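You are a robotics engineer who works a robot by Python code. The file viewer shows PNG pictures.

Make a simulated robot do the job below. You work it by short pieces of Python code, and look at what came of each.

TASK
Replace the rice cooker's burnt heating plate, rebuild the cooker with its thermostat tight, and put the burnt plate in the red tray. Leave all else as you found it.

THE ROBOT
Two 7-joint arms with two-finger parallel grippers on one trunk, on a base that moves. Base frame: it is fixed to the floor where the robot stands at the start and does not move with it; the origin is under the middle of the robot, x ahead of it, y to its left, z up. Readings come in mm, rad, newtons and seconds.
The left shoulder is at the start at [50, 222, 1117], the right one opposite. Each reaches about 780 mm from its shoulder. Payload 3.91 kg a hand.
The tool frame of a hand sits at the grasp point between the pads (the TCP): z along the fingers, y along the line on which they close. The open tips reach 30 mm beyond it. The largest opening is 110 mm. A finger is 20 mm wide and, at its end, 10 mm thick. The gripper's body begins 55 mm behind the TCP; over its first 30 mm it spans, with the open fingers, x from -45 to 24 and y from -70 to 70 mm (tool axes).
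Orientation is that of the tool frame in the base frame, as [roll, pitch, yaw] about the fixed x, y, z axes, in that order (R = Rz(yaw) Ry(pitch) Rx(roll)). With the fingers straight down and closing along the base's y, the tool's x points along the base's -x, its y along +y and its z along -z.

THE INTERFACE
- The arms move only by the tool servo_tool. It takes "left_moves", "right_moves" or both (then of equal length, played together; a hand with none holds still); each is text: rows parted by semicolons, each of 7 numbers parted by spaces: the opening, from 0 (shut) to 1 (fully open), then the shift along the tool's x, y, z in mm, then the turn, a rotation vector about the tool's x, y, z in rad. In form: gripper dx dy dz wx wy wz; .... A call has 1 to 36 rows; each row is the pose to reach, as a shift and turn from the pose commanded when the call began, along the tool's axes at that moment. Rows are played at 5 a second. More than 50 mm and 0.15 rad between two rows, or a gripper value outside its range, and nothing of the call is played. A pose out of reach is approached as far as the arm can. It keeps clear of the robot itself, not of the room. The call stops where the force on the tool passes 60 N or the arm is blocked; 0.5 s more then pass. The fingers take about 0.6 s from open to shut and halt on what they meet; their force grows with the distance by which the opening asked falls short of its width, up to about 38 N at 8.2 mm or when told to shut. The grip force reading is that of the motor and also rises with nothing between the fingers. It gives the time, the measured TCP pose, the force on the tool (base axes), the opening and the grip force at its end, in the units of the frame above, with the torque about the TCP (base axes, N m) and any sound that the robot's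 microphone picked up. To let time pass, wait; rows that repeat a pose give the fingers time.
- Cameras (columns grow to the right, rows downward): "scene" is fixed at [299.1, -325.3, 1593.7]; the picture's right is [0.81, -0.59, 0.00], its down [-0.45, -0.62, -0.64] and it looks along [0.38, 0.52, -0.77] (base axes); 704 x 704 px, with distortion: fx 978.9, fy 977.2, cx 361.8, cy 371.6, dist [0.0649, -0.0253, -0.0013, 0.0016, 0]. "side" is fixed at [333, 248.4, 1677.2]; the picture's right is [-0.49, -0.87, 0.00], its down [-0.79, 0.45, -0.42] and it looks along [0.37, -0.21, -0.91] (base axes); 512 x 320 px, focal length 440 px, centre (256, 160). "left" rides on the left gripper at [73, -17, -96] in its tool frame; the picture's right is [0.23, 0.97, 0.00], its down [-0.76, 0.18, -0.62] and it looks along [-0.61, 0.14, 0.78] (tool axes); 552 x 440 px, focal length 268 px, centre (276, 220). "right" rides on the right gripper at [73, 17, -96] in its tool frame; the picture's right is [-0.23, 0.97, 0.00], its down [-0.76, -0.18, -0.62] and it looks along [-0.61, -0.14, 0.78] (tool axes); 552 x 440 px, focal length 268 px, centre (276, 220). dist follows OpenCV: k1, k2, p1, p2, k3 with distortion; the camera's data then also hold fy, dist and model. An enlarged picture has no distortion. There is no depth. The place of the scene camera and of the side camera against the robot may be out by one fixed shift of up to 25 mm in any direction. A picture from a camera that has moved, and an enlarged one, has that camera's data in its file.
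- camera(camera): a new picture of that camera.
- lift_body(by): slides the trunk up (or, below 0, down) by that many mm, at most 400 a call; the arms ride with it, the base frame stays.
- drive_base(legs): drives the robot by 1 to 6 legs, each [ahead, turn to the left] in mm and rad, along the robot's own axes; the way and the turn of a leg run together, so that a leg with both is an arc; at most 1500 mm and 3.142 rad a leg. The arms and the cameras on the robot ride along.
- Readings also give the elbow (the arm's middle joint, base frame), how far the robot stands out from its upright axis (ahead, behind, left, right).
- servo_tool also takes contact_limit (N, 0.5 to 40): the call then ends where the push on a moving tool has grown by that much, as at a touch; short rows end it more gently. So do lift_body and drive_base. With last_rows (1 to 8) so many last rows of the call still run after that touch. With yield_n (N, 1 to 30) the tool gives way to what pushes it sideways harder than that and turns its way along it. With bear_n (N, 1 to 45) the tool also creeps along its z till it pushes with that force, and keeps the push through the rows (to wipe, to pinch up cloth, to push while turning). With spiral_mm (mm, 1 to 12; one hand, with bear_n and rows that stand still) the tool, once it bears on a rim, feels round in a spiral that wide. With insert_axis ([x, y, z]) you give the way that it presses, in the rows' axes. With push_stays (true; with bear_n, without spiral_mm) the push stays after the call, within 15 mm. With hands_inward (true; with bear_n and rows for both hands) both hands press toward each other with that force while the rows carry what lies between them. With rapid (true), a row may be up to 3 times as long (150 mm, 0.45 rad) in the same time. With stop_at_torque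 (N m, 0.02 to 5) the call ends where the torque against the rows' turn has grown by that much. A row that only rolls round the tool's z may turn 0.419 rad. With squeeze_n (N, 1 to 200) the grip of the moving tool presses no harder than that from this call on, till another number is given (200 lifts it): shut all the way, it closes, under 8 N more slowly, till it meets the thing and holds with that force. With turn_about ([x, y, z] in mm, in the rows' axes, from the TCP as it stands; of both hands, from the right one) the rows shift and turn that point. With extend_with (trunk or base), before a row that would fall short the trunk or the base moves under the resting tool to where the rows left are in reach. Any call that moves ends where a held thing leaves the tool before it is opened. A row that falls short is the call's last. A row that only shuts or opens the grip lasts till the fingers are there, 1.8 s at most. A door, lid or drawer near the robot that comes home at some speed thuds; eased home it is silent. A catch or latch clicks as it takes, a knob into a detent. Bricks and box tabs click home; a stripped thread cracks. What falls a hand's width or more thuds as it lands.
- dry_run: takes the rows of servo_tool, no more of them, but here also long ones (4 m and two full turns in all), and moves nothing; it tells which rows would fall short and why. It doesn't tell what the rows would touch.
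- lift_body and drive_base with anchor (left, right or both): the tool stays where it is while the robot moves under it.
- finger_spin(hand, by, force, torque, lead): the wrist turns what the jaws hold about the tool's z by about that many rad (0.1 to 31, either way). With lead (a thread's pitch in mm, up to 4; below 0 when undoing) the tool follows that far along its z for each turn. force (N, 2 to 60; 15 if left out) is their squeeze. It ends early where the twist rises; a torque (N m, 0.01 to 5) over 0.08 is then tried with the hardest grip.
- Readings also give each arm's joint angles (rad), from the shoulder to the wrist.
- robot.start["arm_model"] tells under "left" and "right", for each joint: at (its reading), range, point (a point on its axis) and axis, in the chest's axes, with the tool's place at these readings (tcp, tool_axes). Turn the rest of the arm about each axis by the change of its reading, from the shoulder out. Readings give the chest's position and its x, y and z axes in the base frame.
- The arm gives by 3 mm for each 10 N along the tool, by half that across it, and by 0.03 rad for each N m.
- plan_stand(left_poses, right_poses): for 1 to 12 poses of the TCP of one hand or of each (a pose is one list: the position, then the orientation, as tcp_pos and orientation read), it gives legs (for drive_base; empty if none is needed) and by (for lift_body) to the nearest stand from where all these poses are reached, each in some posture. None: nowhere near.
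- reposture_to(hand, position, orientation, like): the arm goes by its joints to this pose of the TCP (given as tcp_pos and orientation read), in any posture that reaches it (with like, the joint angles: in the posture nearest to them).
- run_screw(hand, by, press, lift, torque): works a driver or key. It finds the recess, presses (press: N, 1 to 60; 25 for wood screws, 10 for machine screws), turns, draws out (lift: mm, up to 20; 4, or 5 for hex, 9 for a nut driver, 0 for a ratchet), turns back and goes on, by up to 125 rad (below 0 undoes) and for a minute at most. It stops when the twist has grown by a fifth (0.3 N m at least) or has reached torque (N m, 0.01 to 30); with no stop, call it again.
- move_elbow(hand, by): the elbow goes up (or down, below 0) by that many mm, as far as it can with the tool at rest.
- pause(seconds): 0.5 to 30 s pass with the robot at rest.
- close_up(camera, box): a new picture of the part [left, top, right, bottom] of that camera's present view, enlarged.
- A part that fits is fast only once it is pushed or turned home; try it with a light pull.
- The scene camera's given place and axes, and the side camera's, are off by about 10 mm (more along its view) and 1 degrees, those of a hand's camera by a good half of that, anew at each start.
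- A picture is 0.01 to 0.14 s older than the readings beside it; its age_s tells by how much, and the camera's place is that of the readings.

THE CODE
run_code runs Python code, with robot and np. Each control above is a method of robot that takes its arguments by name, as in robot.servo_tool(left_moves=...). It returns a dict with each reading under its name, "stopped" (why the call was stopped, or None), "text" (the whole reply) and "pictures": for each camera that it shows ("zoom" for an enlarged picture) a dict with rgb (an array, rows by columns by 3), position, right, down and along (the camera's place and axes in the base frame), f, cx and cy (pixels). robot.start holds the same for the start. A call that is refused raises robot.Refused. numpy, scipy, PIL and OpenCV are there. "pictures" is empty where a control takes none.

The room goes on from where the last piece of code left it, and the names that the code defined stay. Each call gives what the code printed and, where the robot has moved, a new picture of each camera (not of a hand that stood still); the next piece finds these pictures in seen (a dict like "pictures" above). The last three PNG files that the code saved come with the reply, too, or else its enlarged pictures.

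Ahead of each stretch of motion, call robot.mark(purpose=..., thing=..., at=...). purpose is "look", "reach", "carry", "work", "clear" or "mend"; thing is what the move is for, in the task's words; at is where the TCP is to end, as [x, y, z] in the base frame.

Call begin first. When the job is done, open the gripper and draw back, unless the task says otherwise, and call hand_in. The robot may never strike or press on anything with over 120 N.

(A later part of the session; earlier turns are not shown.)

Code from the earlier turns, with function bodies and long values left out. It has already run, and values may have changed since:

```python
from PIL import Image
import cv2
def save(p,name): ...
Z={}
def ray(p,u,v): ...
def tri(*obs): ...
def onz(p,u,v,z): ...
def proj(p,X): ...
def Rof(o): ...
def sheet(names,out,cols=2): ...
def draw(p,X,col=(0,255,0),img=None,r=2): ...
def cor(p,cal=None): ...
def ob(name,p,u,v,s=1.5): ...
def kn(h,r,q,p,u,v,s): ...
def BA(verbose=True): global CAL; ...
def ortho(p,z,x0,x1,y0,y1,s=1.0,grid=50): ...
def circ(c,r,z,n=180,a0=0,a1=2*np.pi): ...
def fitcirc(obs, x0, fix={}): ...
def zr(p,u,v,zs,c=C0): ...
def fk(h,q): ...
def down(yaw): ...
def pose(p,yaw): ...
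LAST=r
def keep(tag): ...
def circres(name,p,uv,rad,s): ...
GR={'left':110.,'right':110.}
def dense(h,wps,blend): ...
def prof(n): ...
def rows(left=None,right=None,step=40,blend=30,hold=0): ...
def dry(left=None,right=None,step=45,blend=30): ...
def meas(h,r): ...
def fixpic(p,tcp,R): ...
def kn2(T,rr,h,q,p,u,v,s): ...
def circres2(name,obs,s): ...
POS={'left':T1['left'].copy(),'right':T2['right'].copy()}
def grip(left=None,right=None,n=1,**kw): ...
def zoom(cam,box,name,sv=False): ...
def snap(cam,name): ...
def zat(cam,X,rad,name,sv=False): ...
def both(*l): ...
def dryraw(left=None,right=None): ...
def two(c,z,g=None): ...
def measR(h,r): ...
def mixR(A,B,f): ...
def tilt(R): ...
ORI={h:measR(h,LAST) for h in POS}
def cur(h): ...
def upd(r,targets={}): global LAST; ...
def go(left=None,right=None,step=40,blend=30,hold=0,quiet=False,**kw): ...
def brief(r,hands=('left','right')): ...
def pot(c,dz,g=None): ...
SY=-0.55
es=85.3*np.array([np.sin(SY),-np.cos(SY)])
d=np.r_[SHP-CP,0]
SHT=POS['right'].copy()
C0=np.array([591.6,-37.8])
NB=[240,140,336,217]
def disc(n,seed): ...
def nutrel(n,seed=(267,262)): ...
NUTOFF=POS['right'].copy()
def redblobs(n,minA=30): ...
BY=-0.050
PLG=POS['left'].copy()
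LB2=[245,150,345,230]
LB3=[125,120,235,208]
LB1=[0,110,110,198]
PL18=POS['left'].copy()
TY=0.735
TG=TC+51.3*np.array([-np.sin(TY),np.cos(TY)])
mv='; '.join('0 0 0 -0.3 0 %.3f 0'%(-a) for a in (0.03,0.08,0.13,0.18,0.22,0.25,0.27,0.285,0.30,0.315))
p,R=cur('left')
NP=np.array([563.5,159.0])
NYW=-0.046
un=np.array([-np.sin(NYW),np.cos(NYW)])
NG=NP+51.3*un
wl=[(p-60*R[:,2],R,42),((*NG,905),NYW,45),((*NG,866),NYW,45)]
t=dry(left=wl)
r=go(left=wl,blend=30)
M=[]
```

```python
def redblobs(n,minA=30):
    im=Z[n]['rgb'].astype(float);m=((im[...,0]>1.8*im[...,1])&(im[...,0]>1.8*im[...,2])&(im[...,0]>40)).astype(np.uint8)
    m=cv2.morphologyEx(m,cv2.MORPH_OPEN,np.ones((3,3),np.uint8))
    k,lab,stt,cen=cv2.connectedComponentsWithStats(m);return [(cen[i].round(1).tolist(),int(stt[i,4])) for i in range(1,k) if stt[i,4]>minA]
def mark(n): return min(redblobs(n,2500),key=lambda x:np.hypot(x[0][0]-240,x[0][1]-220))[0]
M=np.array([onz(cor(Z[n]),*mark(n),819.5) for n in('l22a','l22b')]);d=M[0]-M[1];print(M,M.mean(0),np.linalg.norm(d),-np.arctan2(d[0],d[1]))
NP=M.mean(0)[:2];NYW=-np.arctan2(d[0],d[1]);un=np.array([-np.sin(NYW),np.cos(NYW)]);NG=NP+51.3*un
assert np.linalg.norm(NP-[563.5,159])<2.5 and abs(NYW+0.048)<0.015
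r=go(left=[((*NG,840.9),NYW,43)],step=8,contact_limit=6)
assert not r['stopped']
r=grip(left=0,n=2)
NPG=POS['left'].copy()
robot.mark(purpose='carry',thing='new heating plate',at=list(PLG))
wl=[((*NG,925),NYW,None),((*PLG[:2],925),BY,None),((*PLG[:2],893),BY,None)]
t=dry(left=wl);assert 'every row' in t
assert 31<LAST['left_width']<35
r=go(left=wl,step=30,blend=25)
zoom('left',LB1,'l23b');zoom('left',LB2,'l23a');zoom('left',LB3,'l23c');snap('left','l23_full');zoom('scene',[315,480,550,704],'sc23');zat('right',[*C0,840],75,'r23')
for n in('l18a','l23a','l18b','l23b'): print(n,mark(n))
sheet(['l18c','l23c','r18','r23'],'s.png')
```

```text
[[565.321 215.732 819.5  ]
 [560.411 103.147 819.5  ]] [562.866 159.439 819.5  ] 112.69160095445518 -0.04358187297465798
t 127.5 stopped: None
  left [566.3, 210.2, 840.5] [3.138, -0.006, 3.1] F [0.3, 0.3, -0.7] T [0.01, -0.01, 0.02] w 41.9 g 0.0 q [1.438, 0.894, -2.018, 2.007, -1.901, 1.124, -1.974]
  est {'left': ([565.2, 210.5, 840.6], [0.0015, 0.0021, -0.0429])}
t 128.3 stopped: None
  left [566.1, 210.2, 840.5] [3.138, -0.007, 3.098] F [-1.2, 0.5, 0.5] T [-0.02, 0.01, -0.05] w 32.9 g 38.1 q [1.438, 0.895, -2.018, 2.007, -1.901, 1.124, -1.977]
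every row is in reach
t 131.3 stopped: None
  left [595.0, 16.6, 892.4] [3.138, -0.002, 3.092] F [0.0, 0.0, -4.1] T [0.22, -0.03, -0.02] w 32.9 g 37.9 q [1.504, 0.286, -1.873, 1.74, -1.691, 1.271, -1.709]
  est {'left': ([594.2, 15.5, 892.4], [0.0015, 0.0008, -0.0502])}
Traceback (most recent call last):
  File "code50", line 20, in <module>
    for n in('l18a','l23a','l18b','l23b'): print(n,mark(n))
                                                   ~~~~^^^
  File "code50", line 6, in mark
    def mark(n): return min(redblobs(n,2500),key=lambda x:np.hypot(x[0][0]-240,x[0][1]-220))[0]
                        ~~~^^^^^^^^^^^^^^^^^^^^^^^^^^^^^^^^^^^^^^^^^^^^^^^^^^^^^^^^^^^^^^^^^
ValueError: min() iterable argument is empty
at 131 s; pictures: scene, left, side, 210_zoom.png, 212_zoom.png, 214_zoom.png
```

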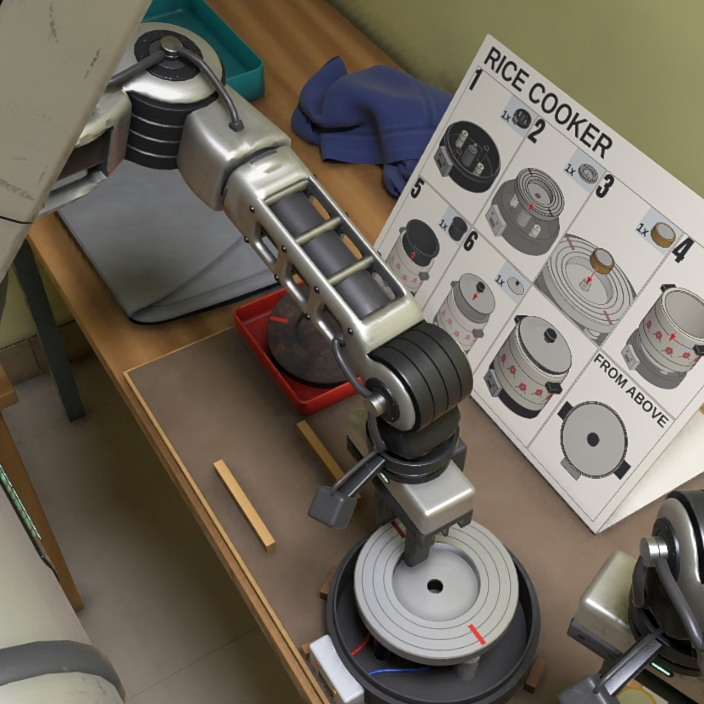

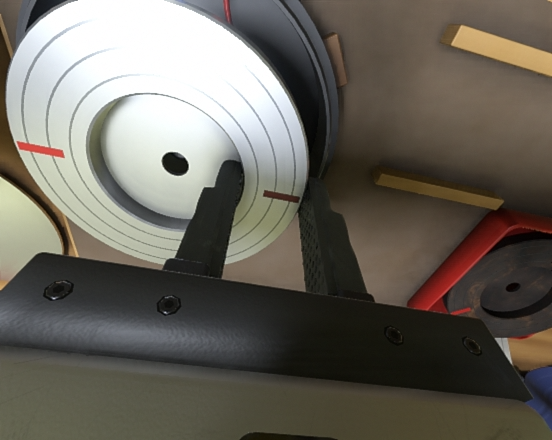

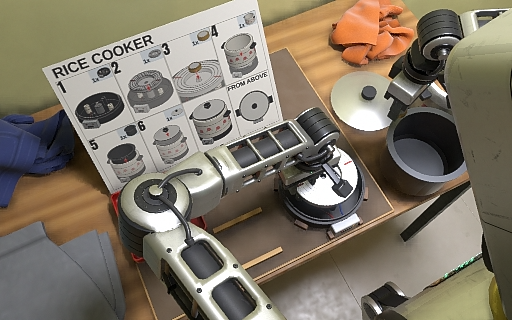

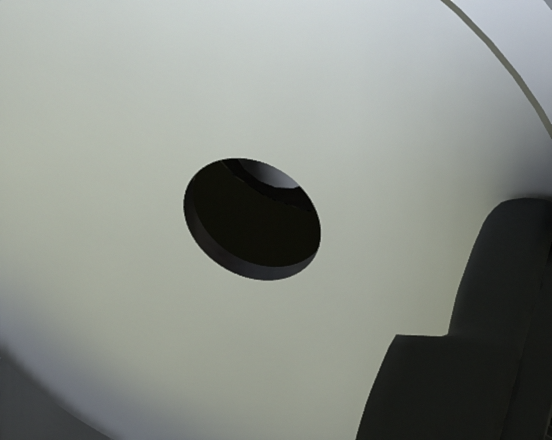

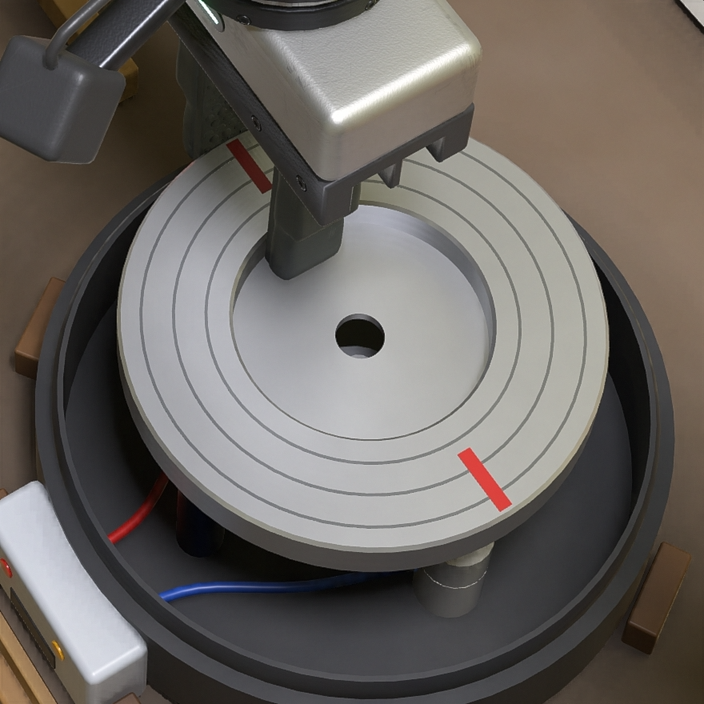

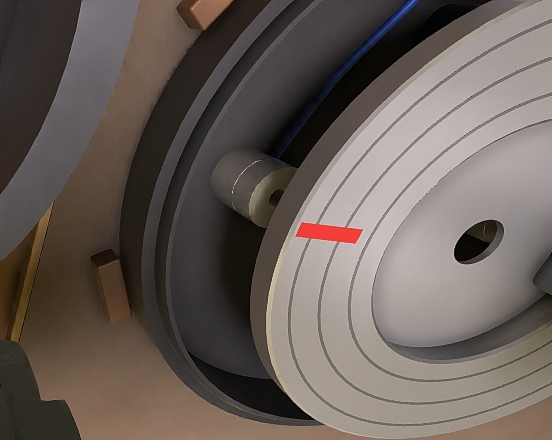

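```python
def near(n,uv,minA=150): return min(redblobs(n,minA),key=lambda x:np.hypot(x[0][0]-uv[0],x[0][1]-uv[1]))[0]
def tri2(*obs):
    A=np.zeros((3,3));b=np.zeros(3)
    for p,u,v in obs:
        o,d=ray(cor(Z[p]),u,v);M=np.eye(3)-np.outer(d,d);A+=M;b+=M@o
    return np.linalg.solve(A,b).round(2)
for n in('r17','r18','r19'): 
    for k in('position','right','down','along'): print(n,k,Z[n][k]-Z['r23'][k]) if k=='position' else None;Z[n][k]=Z['r23'][k]
print('old seated R',tri2(('sc17',*near('sc17',(478,533))),('r17',*near('r17',(282,206)))))
print('old lifted R',tri2(('sc18',*near('sc18',(480,490))),('r18',*near('r18',(325,223)))))
print('new R',tri2(('sc23',*near('sc23',(485,480))),('r23',*near('r23',(329,233)))))
print('new hole',tri2(('sc23',360,336),('r23',479,242)),'stud',tri2(('sc19',359,371),('r19',432,238)))
print('socks',tri2(('sc19',259,260),('r19',543,242)),tri2(('sc19',459,532),('r19',263.5,208.5)))
print('newL',onz(cor(Z['sc23']),248.7,166.5,871),'newR',onz(cor(Z['sc23']),*near('sc23',(485,480)),871))
print(PLG,PL18,POS['left'])
sheet(['l18a','l23a','l18b','l23b'],'s.png')
```

```text
r17 position [-0.377 -0.008  0.114]
r18 position [-0.297 -0.024  0.135]
r19 position [-0.197 -0.006  0.133]
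old seated R [588.85 -92.94 845.77]
old lifted R [587.62 -92.72 869.36]
new R [589.47 -91.7  872.08]
new hole [591.95 -35.43 861.33] stud [591.47 -37.68 844.88]
socks [593.92  12.74 830.79] [589.02 -87.73 832.4 ]
newL [594.841  21.826 871.   ] newR [589.996 -91.315 871.   ]
[594.036  14.883 865.559] [593.441  15.217 889.399] [594.218  15.538 892.367]
at 131 s; pictures: s.png
```

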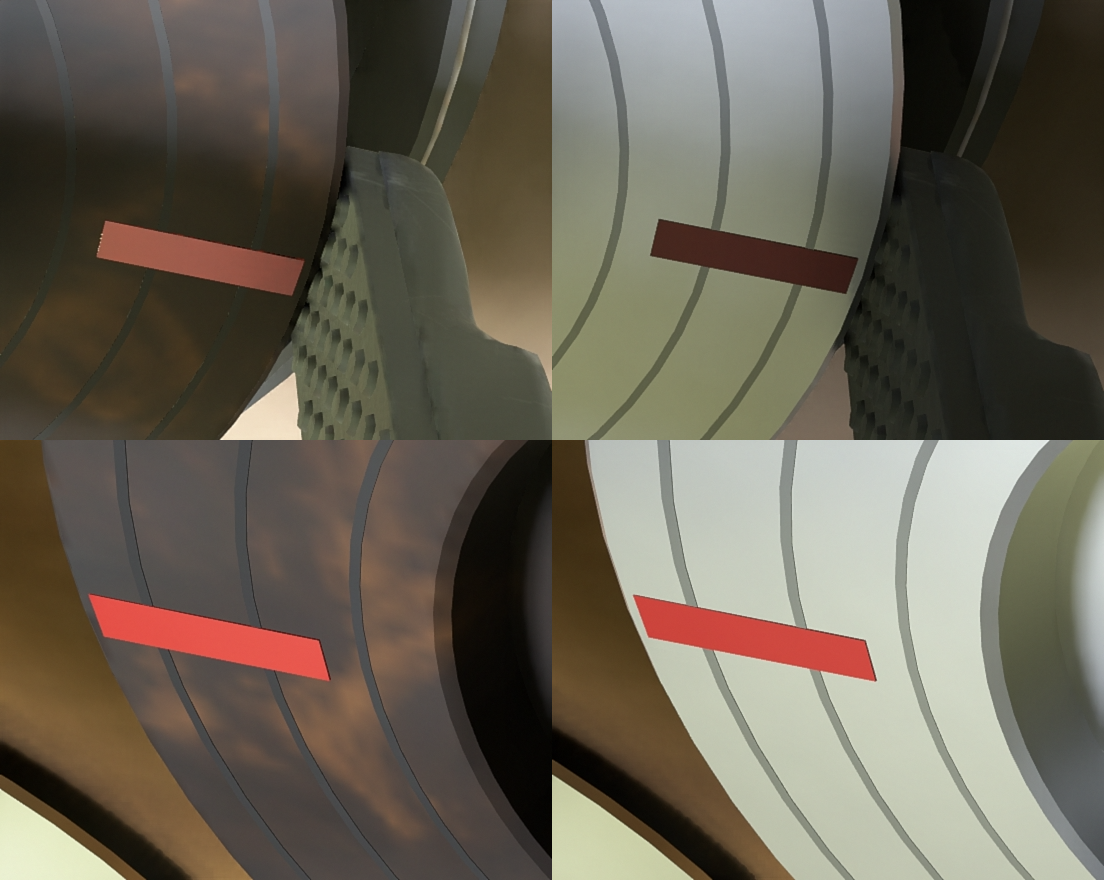

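```python
p=POS['left']+[-0.5,-1.0,0]
robot.mark(purpose='work',thing='new heating plate',at=[p[0],p[1],865])
r=go(left=[((p[0],p[1],889),BY,None),((p[0],p[1],859),BY,None)],step=2.5,blend=1,contact_limit=12)
zoom('left',LB3,'l24c');zoom('scene',[315,480,550,704],'sc24');zat('right',[*C0,840],75,'r24');zoom('left',LB1,'l24b')
sheet(['l17c','l24c','r17','r24'],'s.png')
```

```text
t 135.1 stopped: stopped in row 16 (left hand): the force on the tool changed by as much as was asked; the commanded pose now lies on the row's line, as far along as the tool got
  left [594.7, 15.1, 865.3] [-3.137, 0.0, 3.092] F [-1.0, 0.8, -2.2] T [0.23, -0.02, -0.06] w 32.9 g 38.0 q [1.454, 0.269, -1.901, 1.698, -1.738, 1.227, -1.712]
  est {'left': ([595.2, 14.7, 864.9], [-0.0012, -0.0003, -0.0496])}
at 135 s; pictures: scene, left, side, s.png
```

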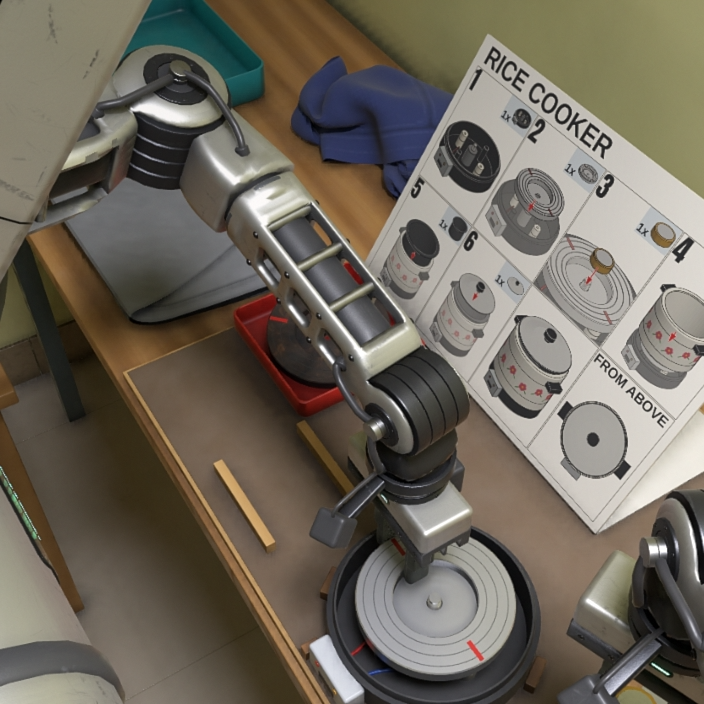

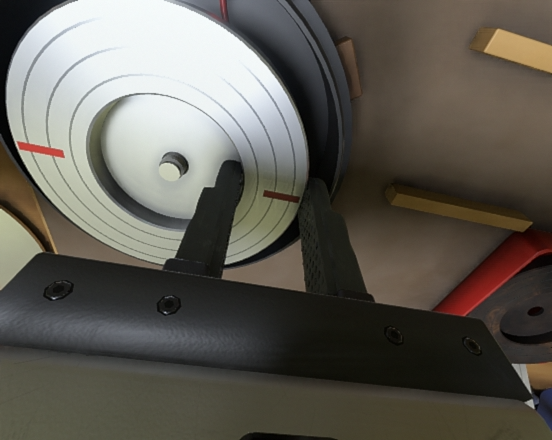

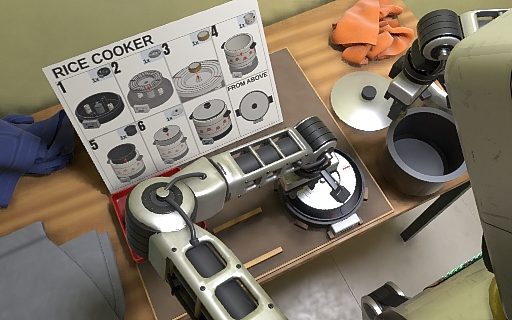

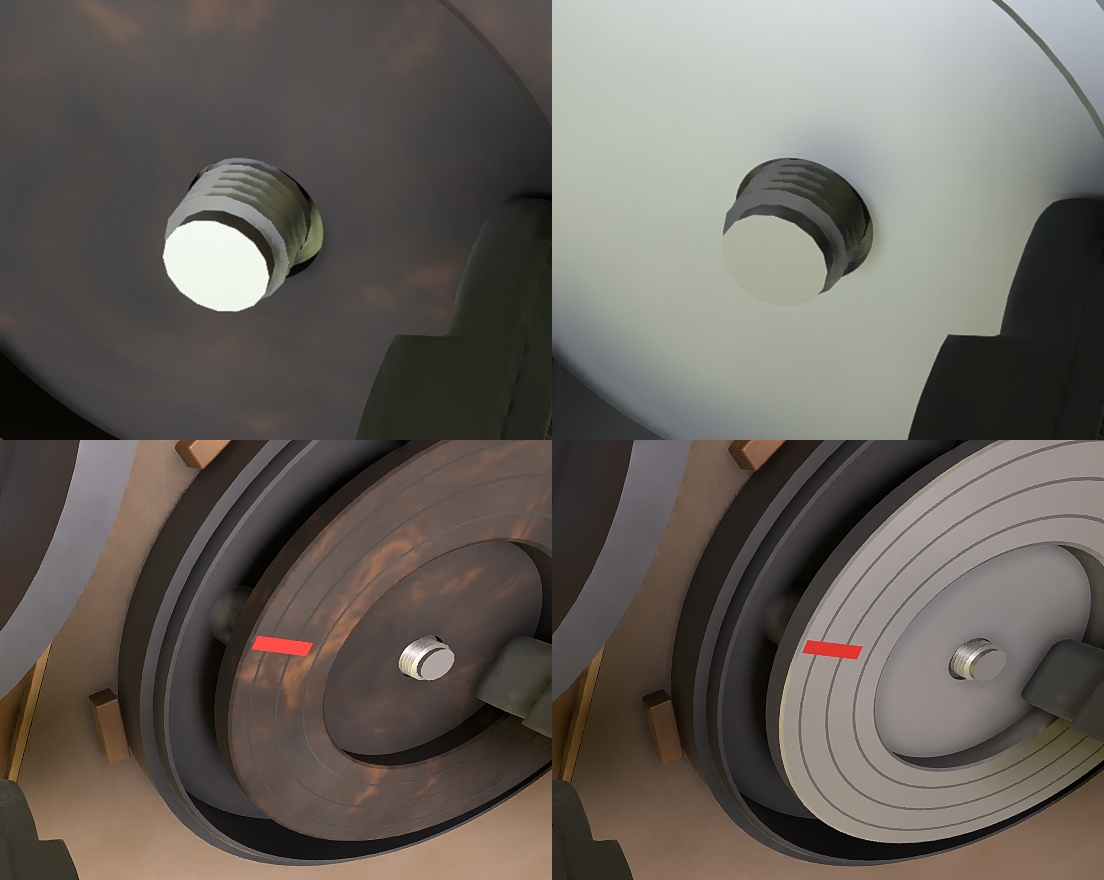

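```python
print('new seated R',tri2(('sc24',*near('sc24',(478,533))),('r24',*near('r24',(282,206)))))
p=POS['left'].copy()
robot.mark(purpose='clear',thing='new heating plate',at=[570,185,1000])
r=grip(left=43)
r=go(left=[((p[0],p[1],945),BY,43),((570,185,1000),0.1,36)],blend=40)
zoom('scene',[315,480,550,704],'sc25');zat('right',[*C0,840],75,'r25');zoom('side',[285,155,360,210],'sd25')
print('new seated R',tri2(('sc25',*near('sc25',(478,533))),('r25',*near('r25',(282,206)))))
zoom('right',NB,'r25n');nr=nutrel('r25n');print(nr)
ST=np.array([591.9,-36.9]);NY2=0.98
tgt=ST-(down(NY2)@nr)[:2];print(tgt,NUTOFF)
robot.mark(purpose='carry',thing='thermostat',at=[*tgt,872])
wr=[((*tgt,950),NY2,0),((*tgt,890),NY2,0)]
t=dry(right=wr);assert 'every row' in t
r=go(right=wr,blend=35,step=35)
zat('left',[*ST,850],30,'l26');zat('right',[*ST,845],30,'r26');zat('scene',[*ST,850],45,'sc26',1);zat('side',[*ST,850],45,'sd26')
sheet(['l26','r26','sd26','sd25'],'s.png')
```

```text
new seated R [589.75 -93.61 845.81]
t 136.4 stopped: None
  left [594.4, 15.3, 865.0] [-3.137, 0.001, 3.092] F [0.7, 0.4, 1.9] T [-0.04, 0.0, 0.0] w 42.9 g 0.0 q [1.452, 0.271, -1.901, 1.7, -1.74, 1.225, -1.712]
t 138.6 stopped: None
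  left [568.0, 182.4, 999.7] [-3.139, 0.004, -3.044] F [0.1, -0.2, -0.2] T [0.06, 0.01, 0.01] w 37.0 g 0.0 q [1.749, 0.923, -1.792, 2.171, -1.529, 1.44, -1.808]
  est {'left': ([569.5, 184.2, 999.8], [-0.0014, -0.0016, 0.0994])}
new seated R [589.96 -93.63 845.26]
[-1.14 -0.03 23.39]
[591.24 -37.83] [591.237 -36.69  876.626]
every row is in reach
t 141.4 stopped: None
  right [592.1, -38.2, 890.4] [-3.141, 0.001, -2.162] F [0.2, -0.1, -0.8] T [0.01, -0.01, -0.01] w 30.4 g 37.3 q [1.41, 0.379, -1.77, 1.796, -1.778, 1.354, -2.667]
  est {'right': ([591.7, -38.0, 889.9], [0.0004, 0.0001, 0.9795])}
at 141 s; pictures: scene, right, left, side, sc26.png, s.png
```

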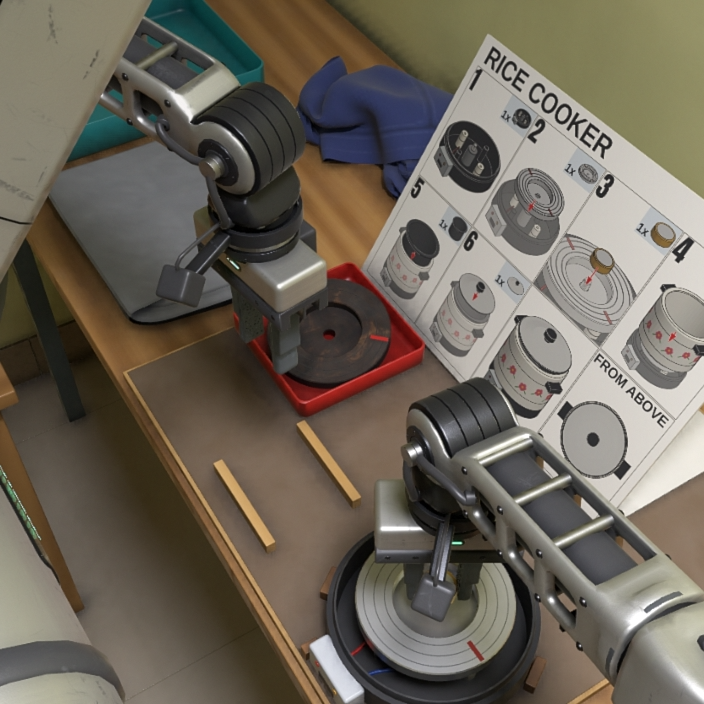

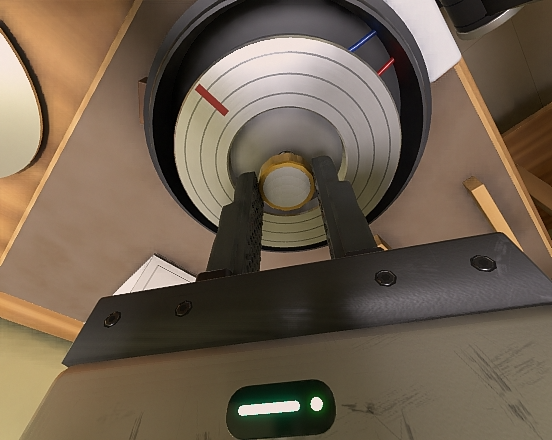

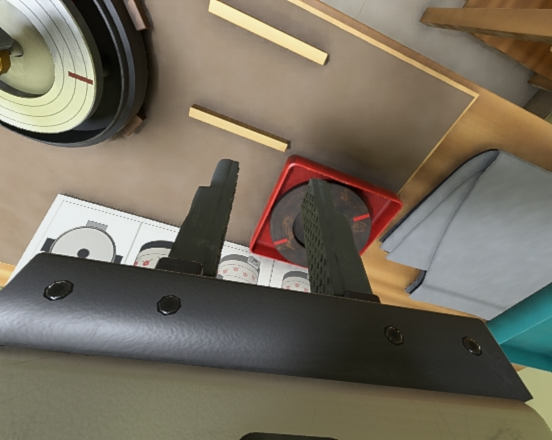

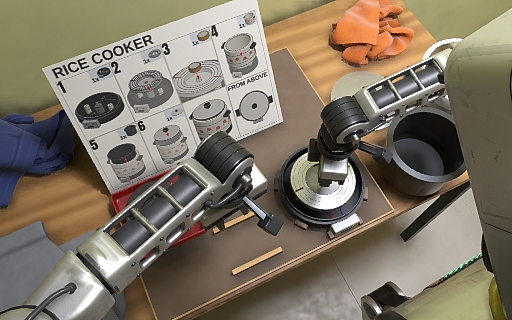

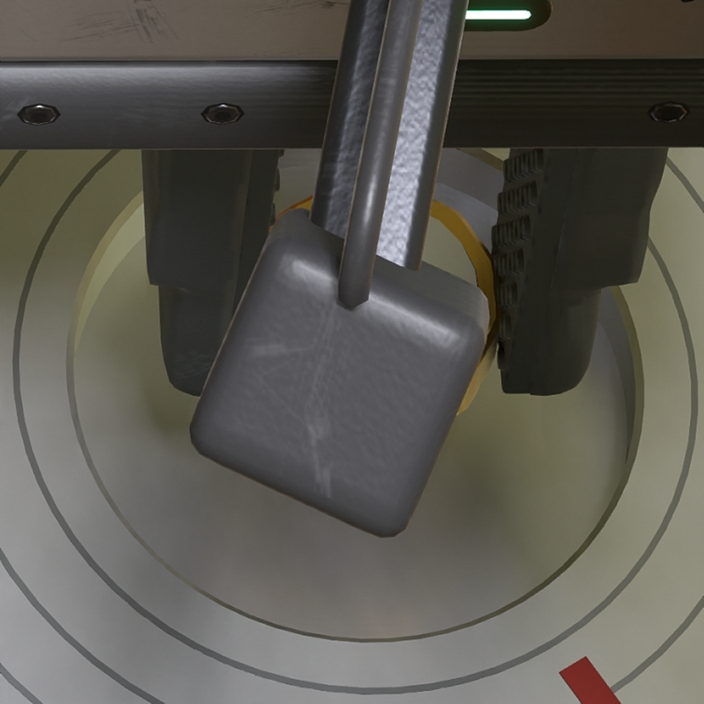

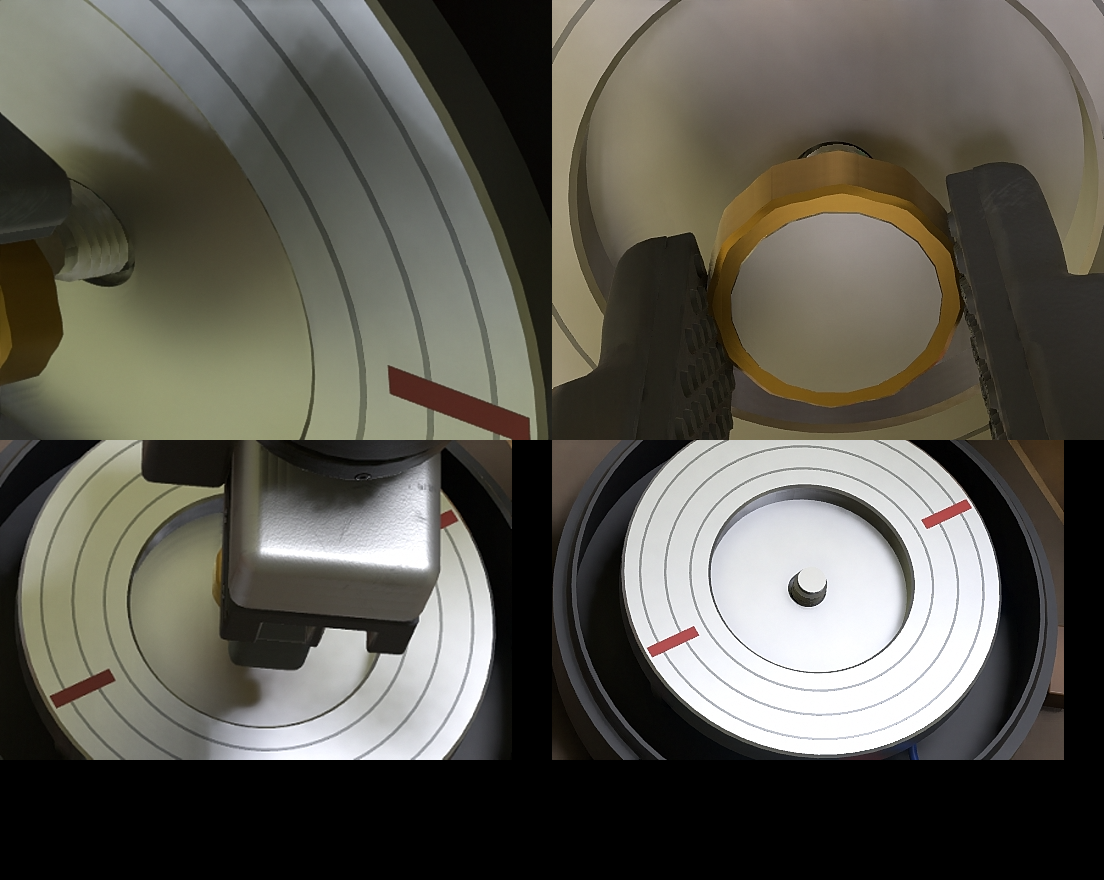

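```python
zat('right',[*ST,845],50,'r26w')
q=cor(Z['r26w']);nc=POS['right']+ORI['right']@nr;print('nut',nc)
im=draw(q,circ(nc,36.0,843.5,90),r=1)
im=cv2.resize(Z['r26w']['rgb'],None,fx=2,fy=2,interpolation=cv2.INTER_CUBIC)
for u,v in np.r_[proj(q,circ(nc,36.8,844,90)),proj(q,circ(nc,6.7,833.3,24))]: cv2.circle(im,(int(round(2*u+.5)),int(round(2*v+.5))),1,(0,255,0),-1)
Image.fromarray(im).save('s.png')
print('hole',fitcirc([('r26',[(247,158),(284,141),(320,157)])],[*ST,6.7,833.3],{2:6.7,3:833.3}))
print('stud',tri((cor(Z['sd25']),260,140),(cor(Z['sc19']),359,371)))
save(Z['sc25'],'sc25.png')
```

```text
nut [592.318 -37.034 866.547]
hole (array([591.3, -36. ,   6.7, 833.3]), 0.0)
stud (array([592.2, -36.9, 842.7]), [0.1, 0.1])
at 141 s; pictures: s.png, sc25.png
```

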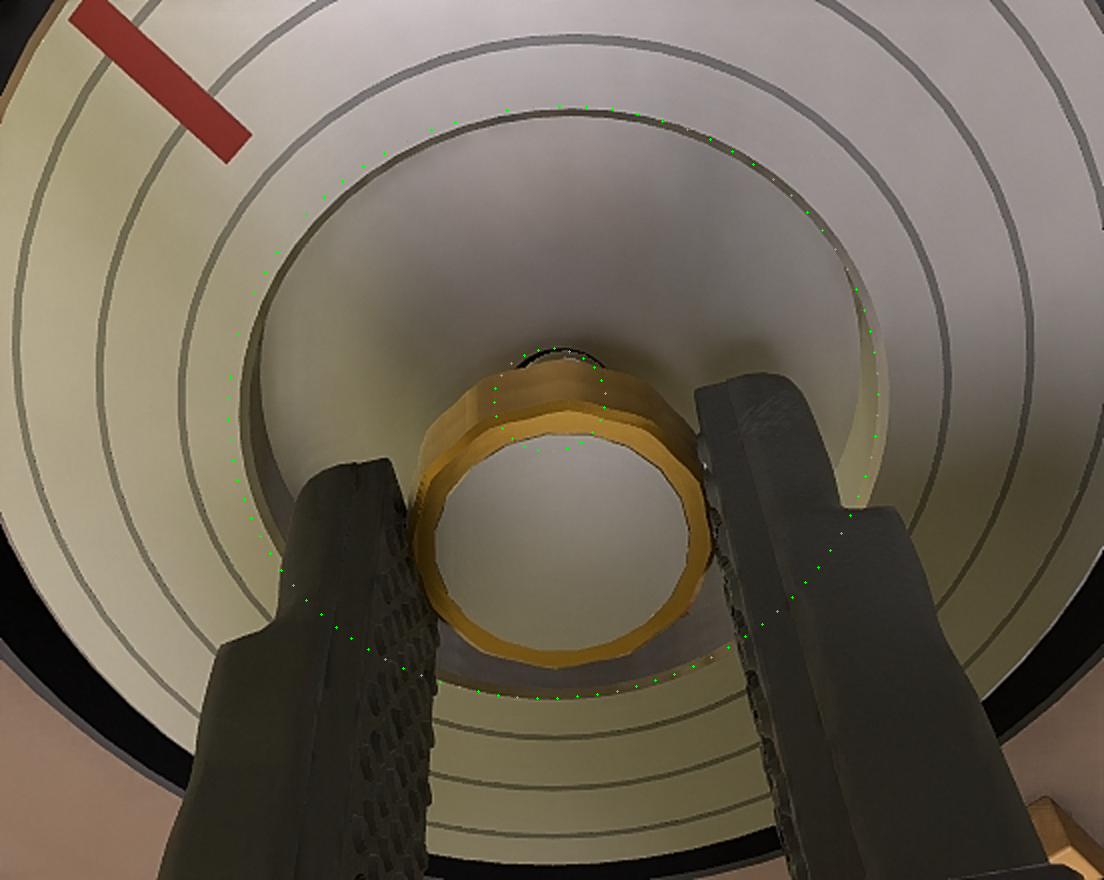

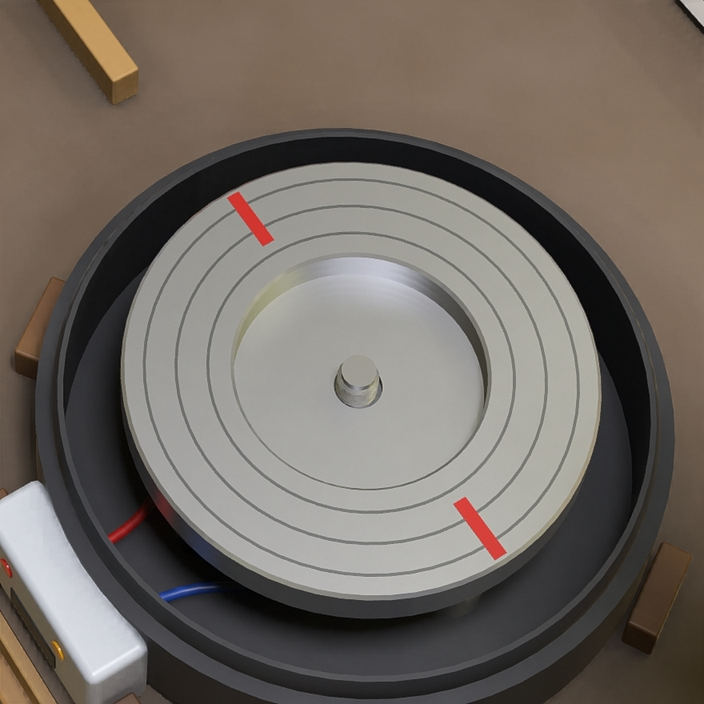

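```python
p=POS['right']+[-1.2,1.0,0]
r=go(right=[((p[0],p[1],883),NY2,0),((p[0],p[1],865),NY2,0)],step=2.5,blend=2,contact_limit=5)
zoom('right',NB,'r27n');print(nutrel('r27n'));zat('left',[*ST,850],30,'l27');sheet(['r27n','l27'],'s.png')
```

```text
t 144.1 stopped: stopped in row 11 (right hand): the force on the tool changed by as much as was asked; the commanded pose now lies on the row's line, as far along as the tool got
  right [591.6, -37.2, 871.8] [-3.141, 0.001, -2.162] F [1.0, -0.1, 1.6] T [0.04, -0.04, 0.02] w 30.4 g 37.0 q [1.377, 0.368, -1.792, 1.773, -1.815, 1.325, -2.665]
  est {'right': ([591.6, -37.2, 871.4], [0.0006, -0.0007, 0.9792])}
[-1.02  0.02 22.65]
at 144 s; pictures: scene, right, side, s.png
```

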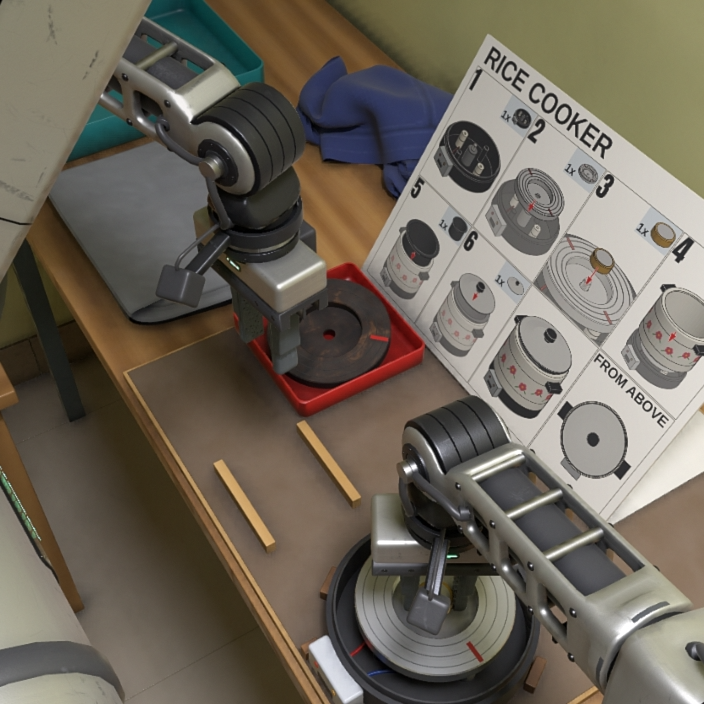

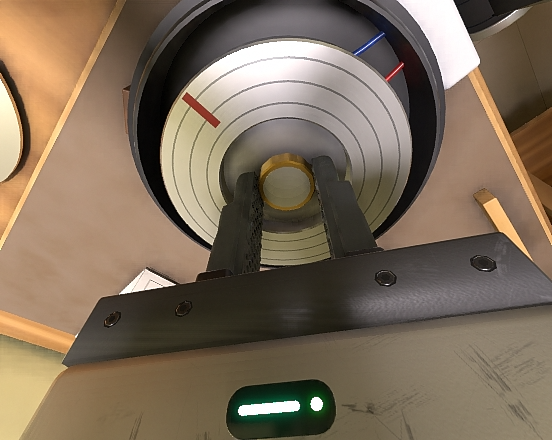

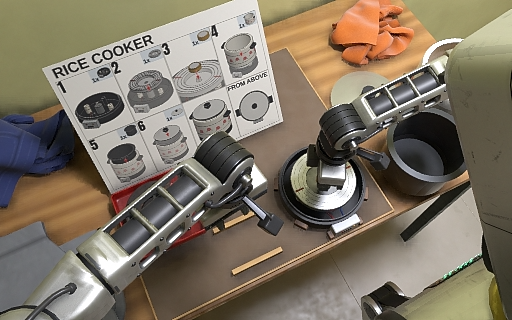

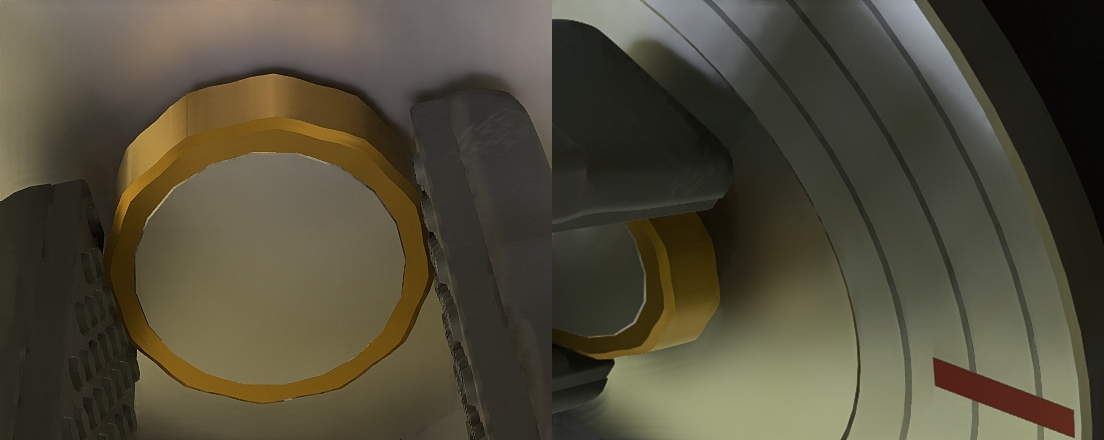

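```python
robot.mark(purpose='work',thing='thermostat',at=[591.6,-37.2,866])
r=robot.finger_spin(hand='right',by=6.3,force=20,lead=1.75);upd(r);brief(r,['right'])
POS['right']=meas('right',LAST);print(POS['right'],tilt(ORI['right']))
zoom('right',NB,'r28n');zat('left',[*ST,850],30,'l28');sheet(['r28n','l28'],'s.png');n_=nutrel('r28n');print(n_,POS['right']+ORI['right']@n_)
```

```text
t 155.9 stopped: None
  right [589.4, -39.0, 869.7] [-3.141, -0.002, 0.956] F [-0.2, 0.0, 0.2] T [-0.01, -0.01, 0.0] w 47.8 g 0.2 q [1.124, 0.387, -1.506, 1.772, -1.997, 1.546, 0.419]
  > fingers rolled: 6.301
  > strokes: 3
[590.449 -38.04  868.975] [ 0.002 -0.001 -2.186]
[-1.03  0.23 22.82] [590.063 -38.962 846.153]
at 156 s; pictures: scene, right, side, s.png
```

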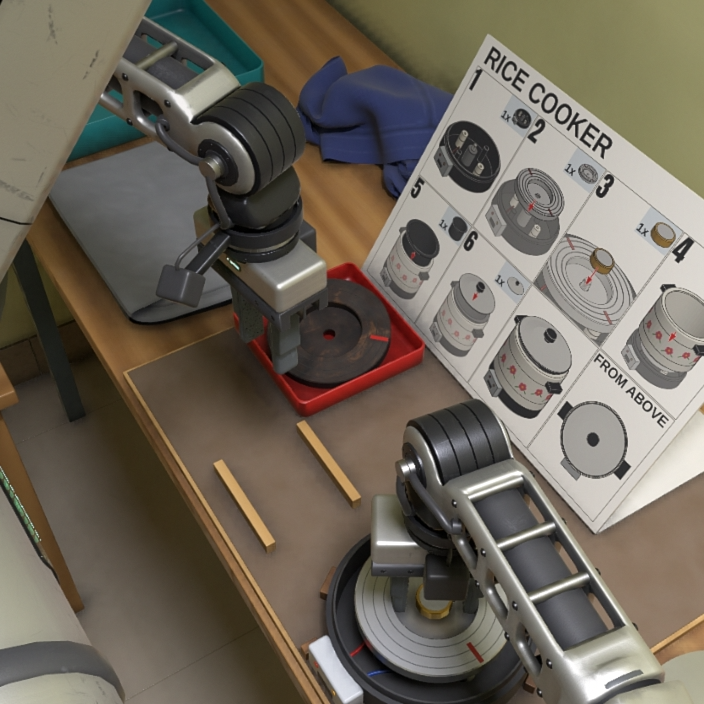

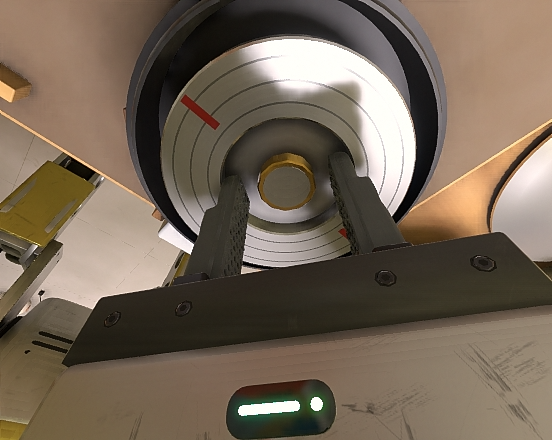

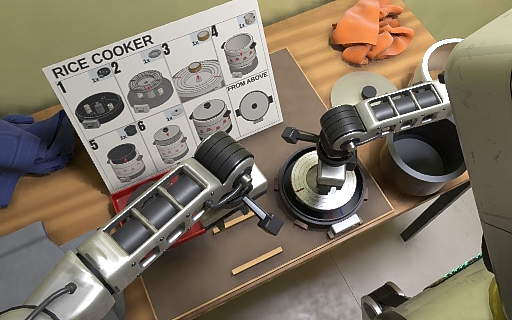

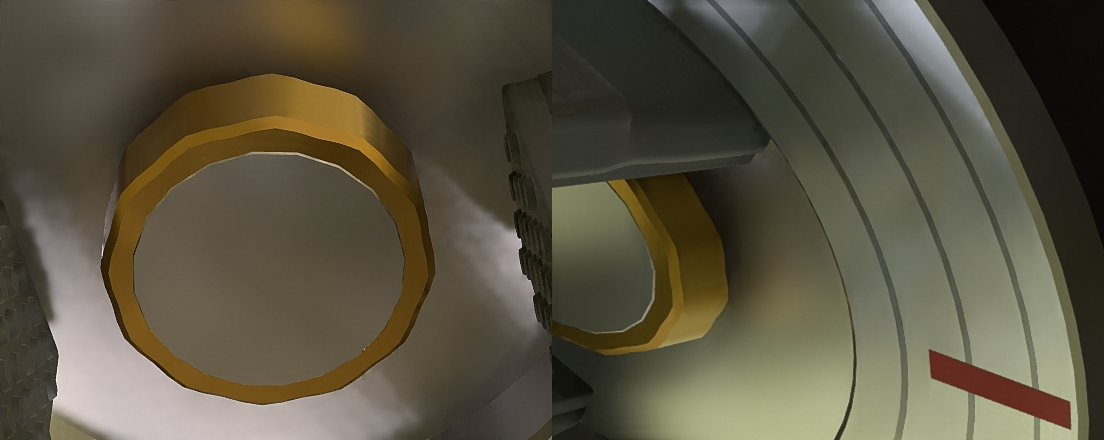

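```python
r=robot.finger_spin(hand='right',by=18,force=20,torque=0.5,lead=1.75);upd(r);brief(r,['right'])
POS['right']=meas('right',LAST);print(POS['right'],tilt(ORI['right']));print(r['text'])
zoom('right',NB,'r29n');zat('left',[*ST,850],30,'l29');sheet(['r29n','l29'],'s.png');n_=nutrel('r29n');print(n_,POS['right']+ORI['right']@n_)
```

```text
t 195.5 stopped: the twist at the wrist rose to the torque asked for
  right [591.0, -37.4, 864.9] [3.14, -0.004, 2.514] F [-0.2, -0.3, 0.4] T [0.0, 0.0, 0.01] w 47.8 g 0.1 q [1.278, 0.382, -1.695, 1.761, -1.881, 1.396, -1.094]
  > fingers rolled: 12.985
  > strokes: 8
  > stopped: the twist at the wrist rose to the torque asked for
[591.402 -37.721 864.988] [ 0.004  0.004 -0.627]
clock: 195.5
left_tcp_pos: [568.2, 182.4, 999.7]
left_orientation: [-3.14, 0.004, -3.044]
left_wrist_force: [1.0, -0.4, 1.1]
left_mean force: [-0.48, -0.11, -0.09]
left_torque: [-0.03, 0.03, 0.01]
left_width: 37.0
left_finger_force: 0.0
left_joint angles: [1.749, 0.922, -1.792, 2.169, -1.531, 1.442, -1.806]
left_elbow: [455.4, 446.4, 1226.5]
right_tcp_pos: [591.0, -37.4, 864.9]
right_orientation: [3.14, -0.004, 2.514]
right_wrist_force: [-0.2, -0.3, 0.4]
right_mean force: [-0.08, 0.08, 0.15]
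right_torque: [0.0, 0.0, 0.01]
right_width: 47.8
right_finger_force: 0.1
right_joint angles: [1.278, 0.382, -1.695, 1.761, -1.881, 1.396, -1.094]
right_elbow: [530.3, -317.7, 1111.9]
trunk travel left (down, up): [-437.0, 46.0]
robot x, y, heading: [209.9, 1.5, -0.004]
stands out: [433.0, 293.0, 511.0, 371.0]
chest position: [211.4, -0.1, 1194.5]
chest axes: [[1.0, -0.0014, 0.0], [0.0014, 1.0, 0.0], [0.0, 0.0, 1.0]]
fingers rolled: 12.985
strokes: 8
stopped: the twist at the wrist rose to the torque asked for
[-1.57 -0.05 21.95] [592.554 -38.596 843.029]
at 196 s; pictures: scene, right, side, s.png
```

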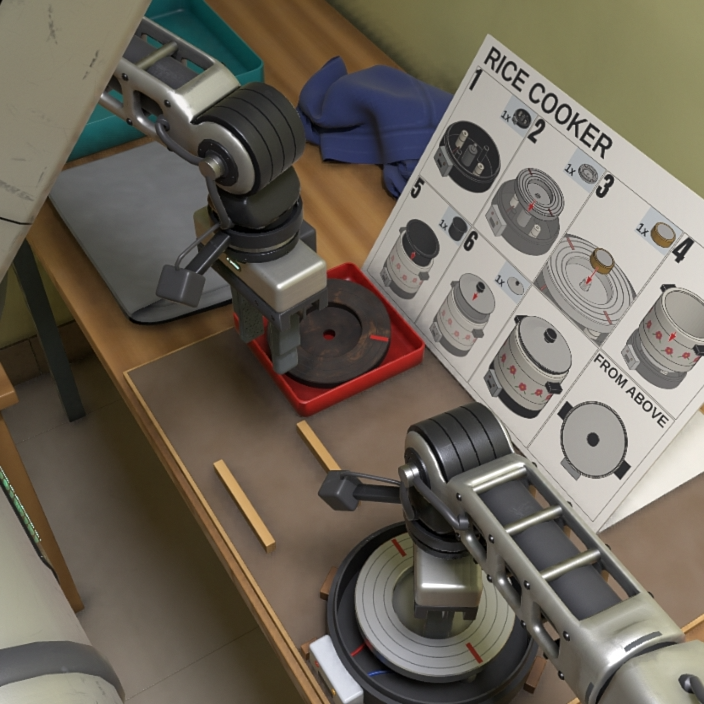

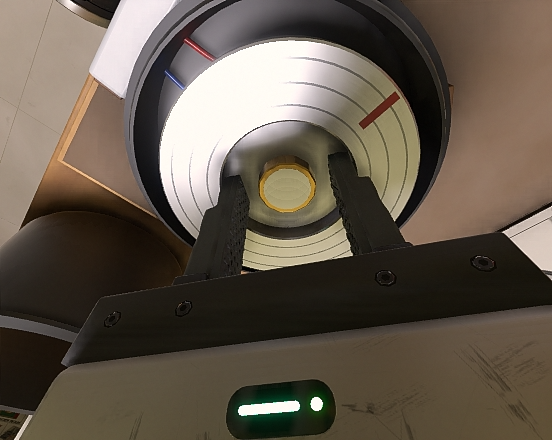

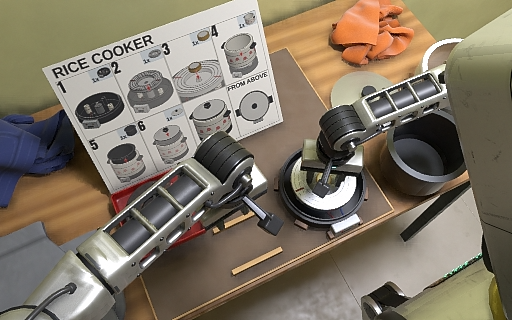

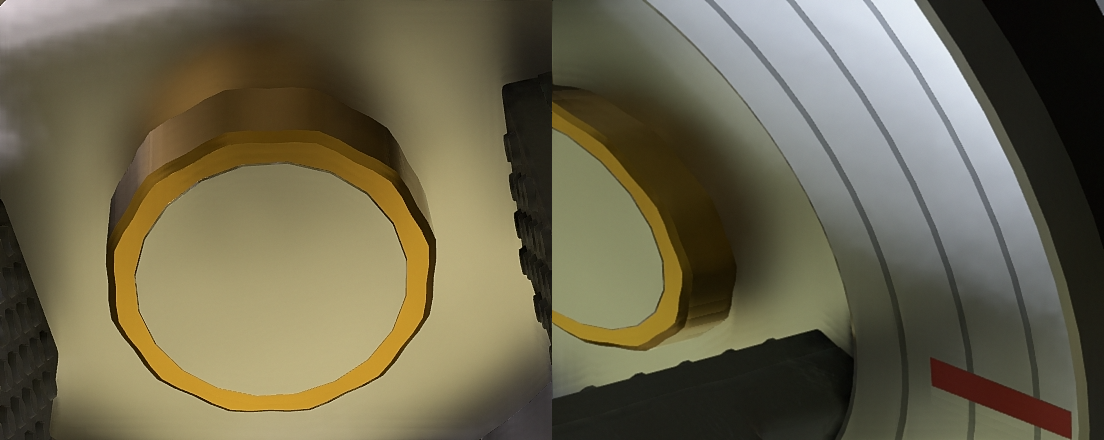

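```python
def vang(n,V,z=842.3):
    P=np.array([onz(cor(Z[n]),u,v,z)[:2] for u,v in V]);P-=P.mean(0)
    return np.angle(np.exp(12j*np.arctan2(P[:,1],P[:,0])).sum())/12,np.linalg.norm(P,axis=1).round(1)
print(vang('r29n',[(236,129),(319,130),(391,166),(436,238),(431,314),(388,376),(314,410),(234,411),(159,380),(112,320),(107,246),(152,173)]))
print(vang('r11',[(273,103),(359,125),(415,185),(428,262),(402,331),(340,379),(261,394),(183,379),(122,328),(99,256),(119,181),(183,124)]))
zoom('left',[0,25,60,73],'l29b',1);zoom('side',[295,158,355,200],'sd29n');sheet(['sd8n','sd29n'],'s.png')
```

```text
(np.float64(-0.056945798381511835), array([16.1, 16. , 15.8, 15.8, 15.9, 16.3, 16.2, 16. , 16.2, 16.2, 16.1, 16. ]))
(np.float64(0.22268521923646023), array([16. , 16.1, 15.7, 15.5, 16. , 16.1, 15.9, 16.1, 16. , 15.8, 16. , 16. ]))
at 196 s; pictures: l29b.png, s.png
```

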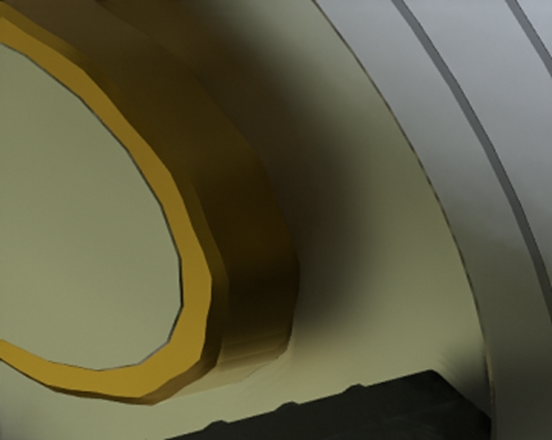

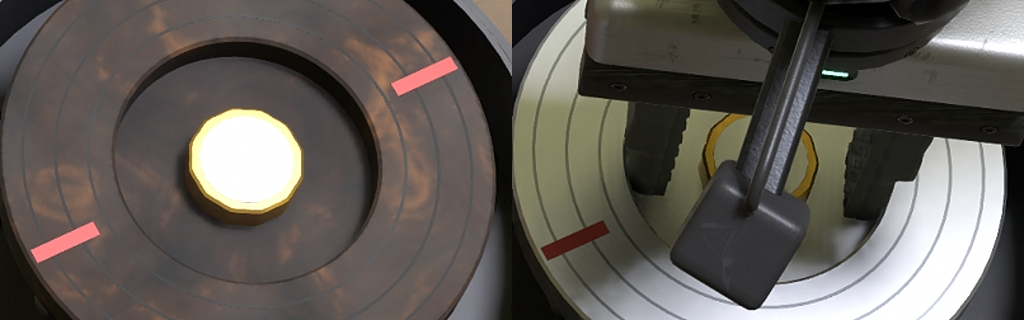

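```python
GR['right']=47.8;p=POS['right'].copy()
robot.mark(purpose='reach',thing='rice cooker shell',at=list(SHT))
SG=np.array([602.6,-507.0,886.5])
wr=[((p[0],p[1],880),None,44),((p[0],p[1],975),SY,40),((*SG[:2],985),SY,36),((*SG[:2],945),SY,36)]
t=dry(right=wr);assert 'every row' in t
r=go(right=wr,blend=40)
snap('right','r30_full');zoom('scene',[315,480,550,704],'sc30',1);zoom('side',[265,135,385,240],'sd30');zoom('scene',[375,540,495,660],'sc30n',1)
c=SG[:2]-es;q=cor(Z['r30_full']);im=cv2.resize(q['rgb'],None,fx=2,fy=2,interpolation=cv2.INTER_CUBIC)
for u,v in np.r_[proj(q,circ(c,79.5,892.5,120)),proj(q,circ(c,91.5,895.5,120))]: cv2.circle(im,(int(round(2*u+.5)),int(round(2*v+.5))),1,(0,255,0),-1)
Image.fromarray(im).save('s.png')
```

```text
every row is in reach
t 199.6 stopped: None
  right [604.0, -506.6, 946.0] [3.14, -0.005, 2.6] F [0.1, 0.2, 0.6] T [-0.02, 0.0, -0.01] w 36.5 g 0.1 q [1.311, 1.431, -1.468, 1.525, -1.595, 1.417, -2.505]
  est {'right': ([603.3, -507.0, 945.2], [0.0015, 0.001, -0.5478])}
at 200 s; pictures: scene, right, side, sc30.png, sc30n.png, s.png
```

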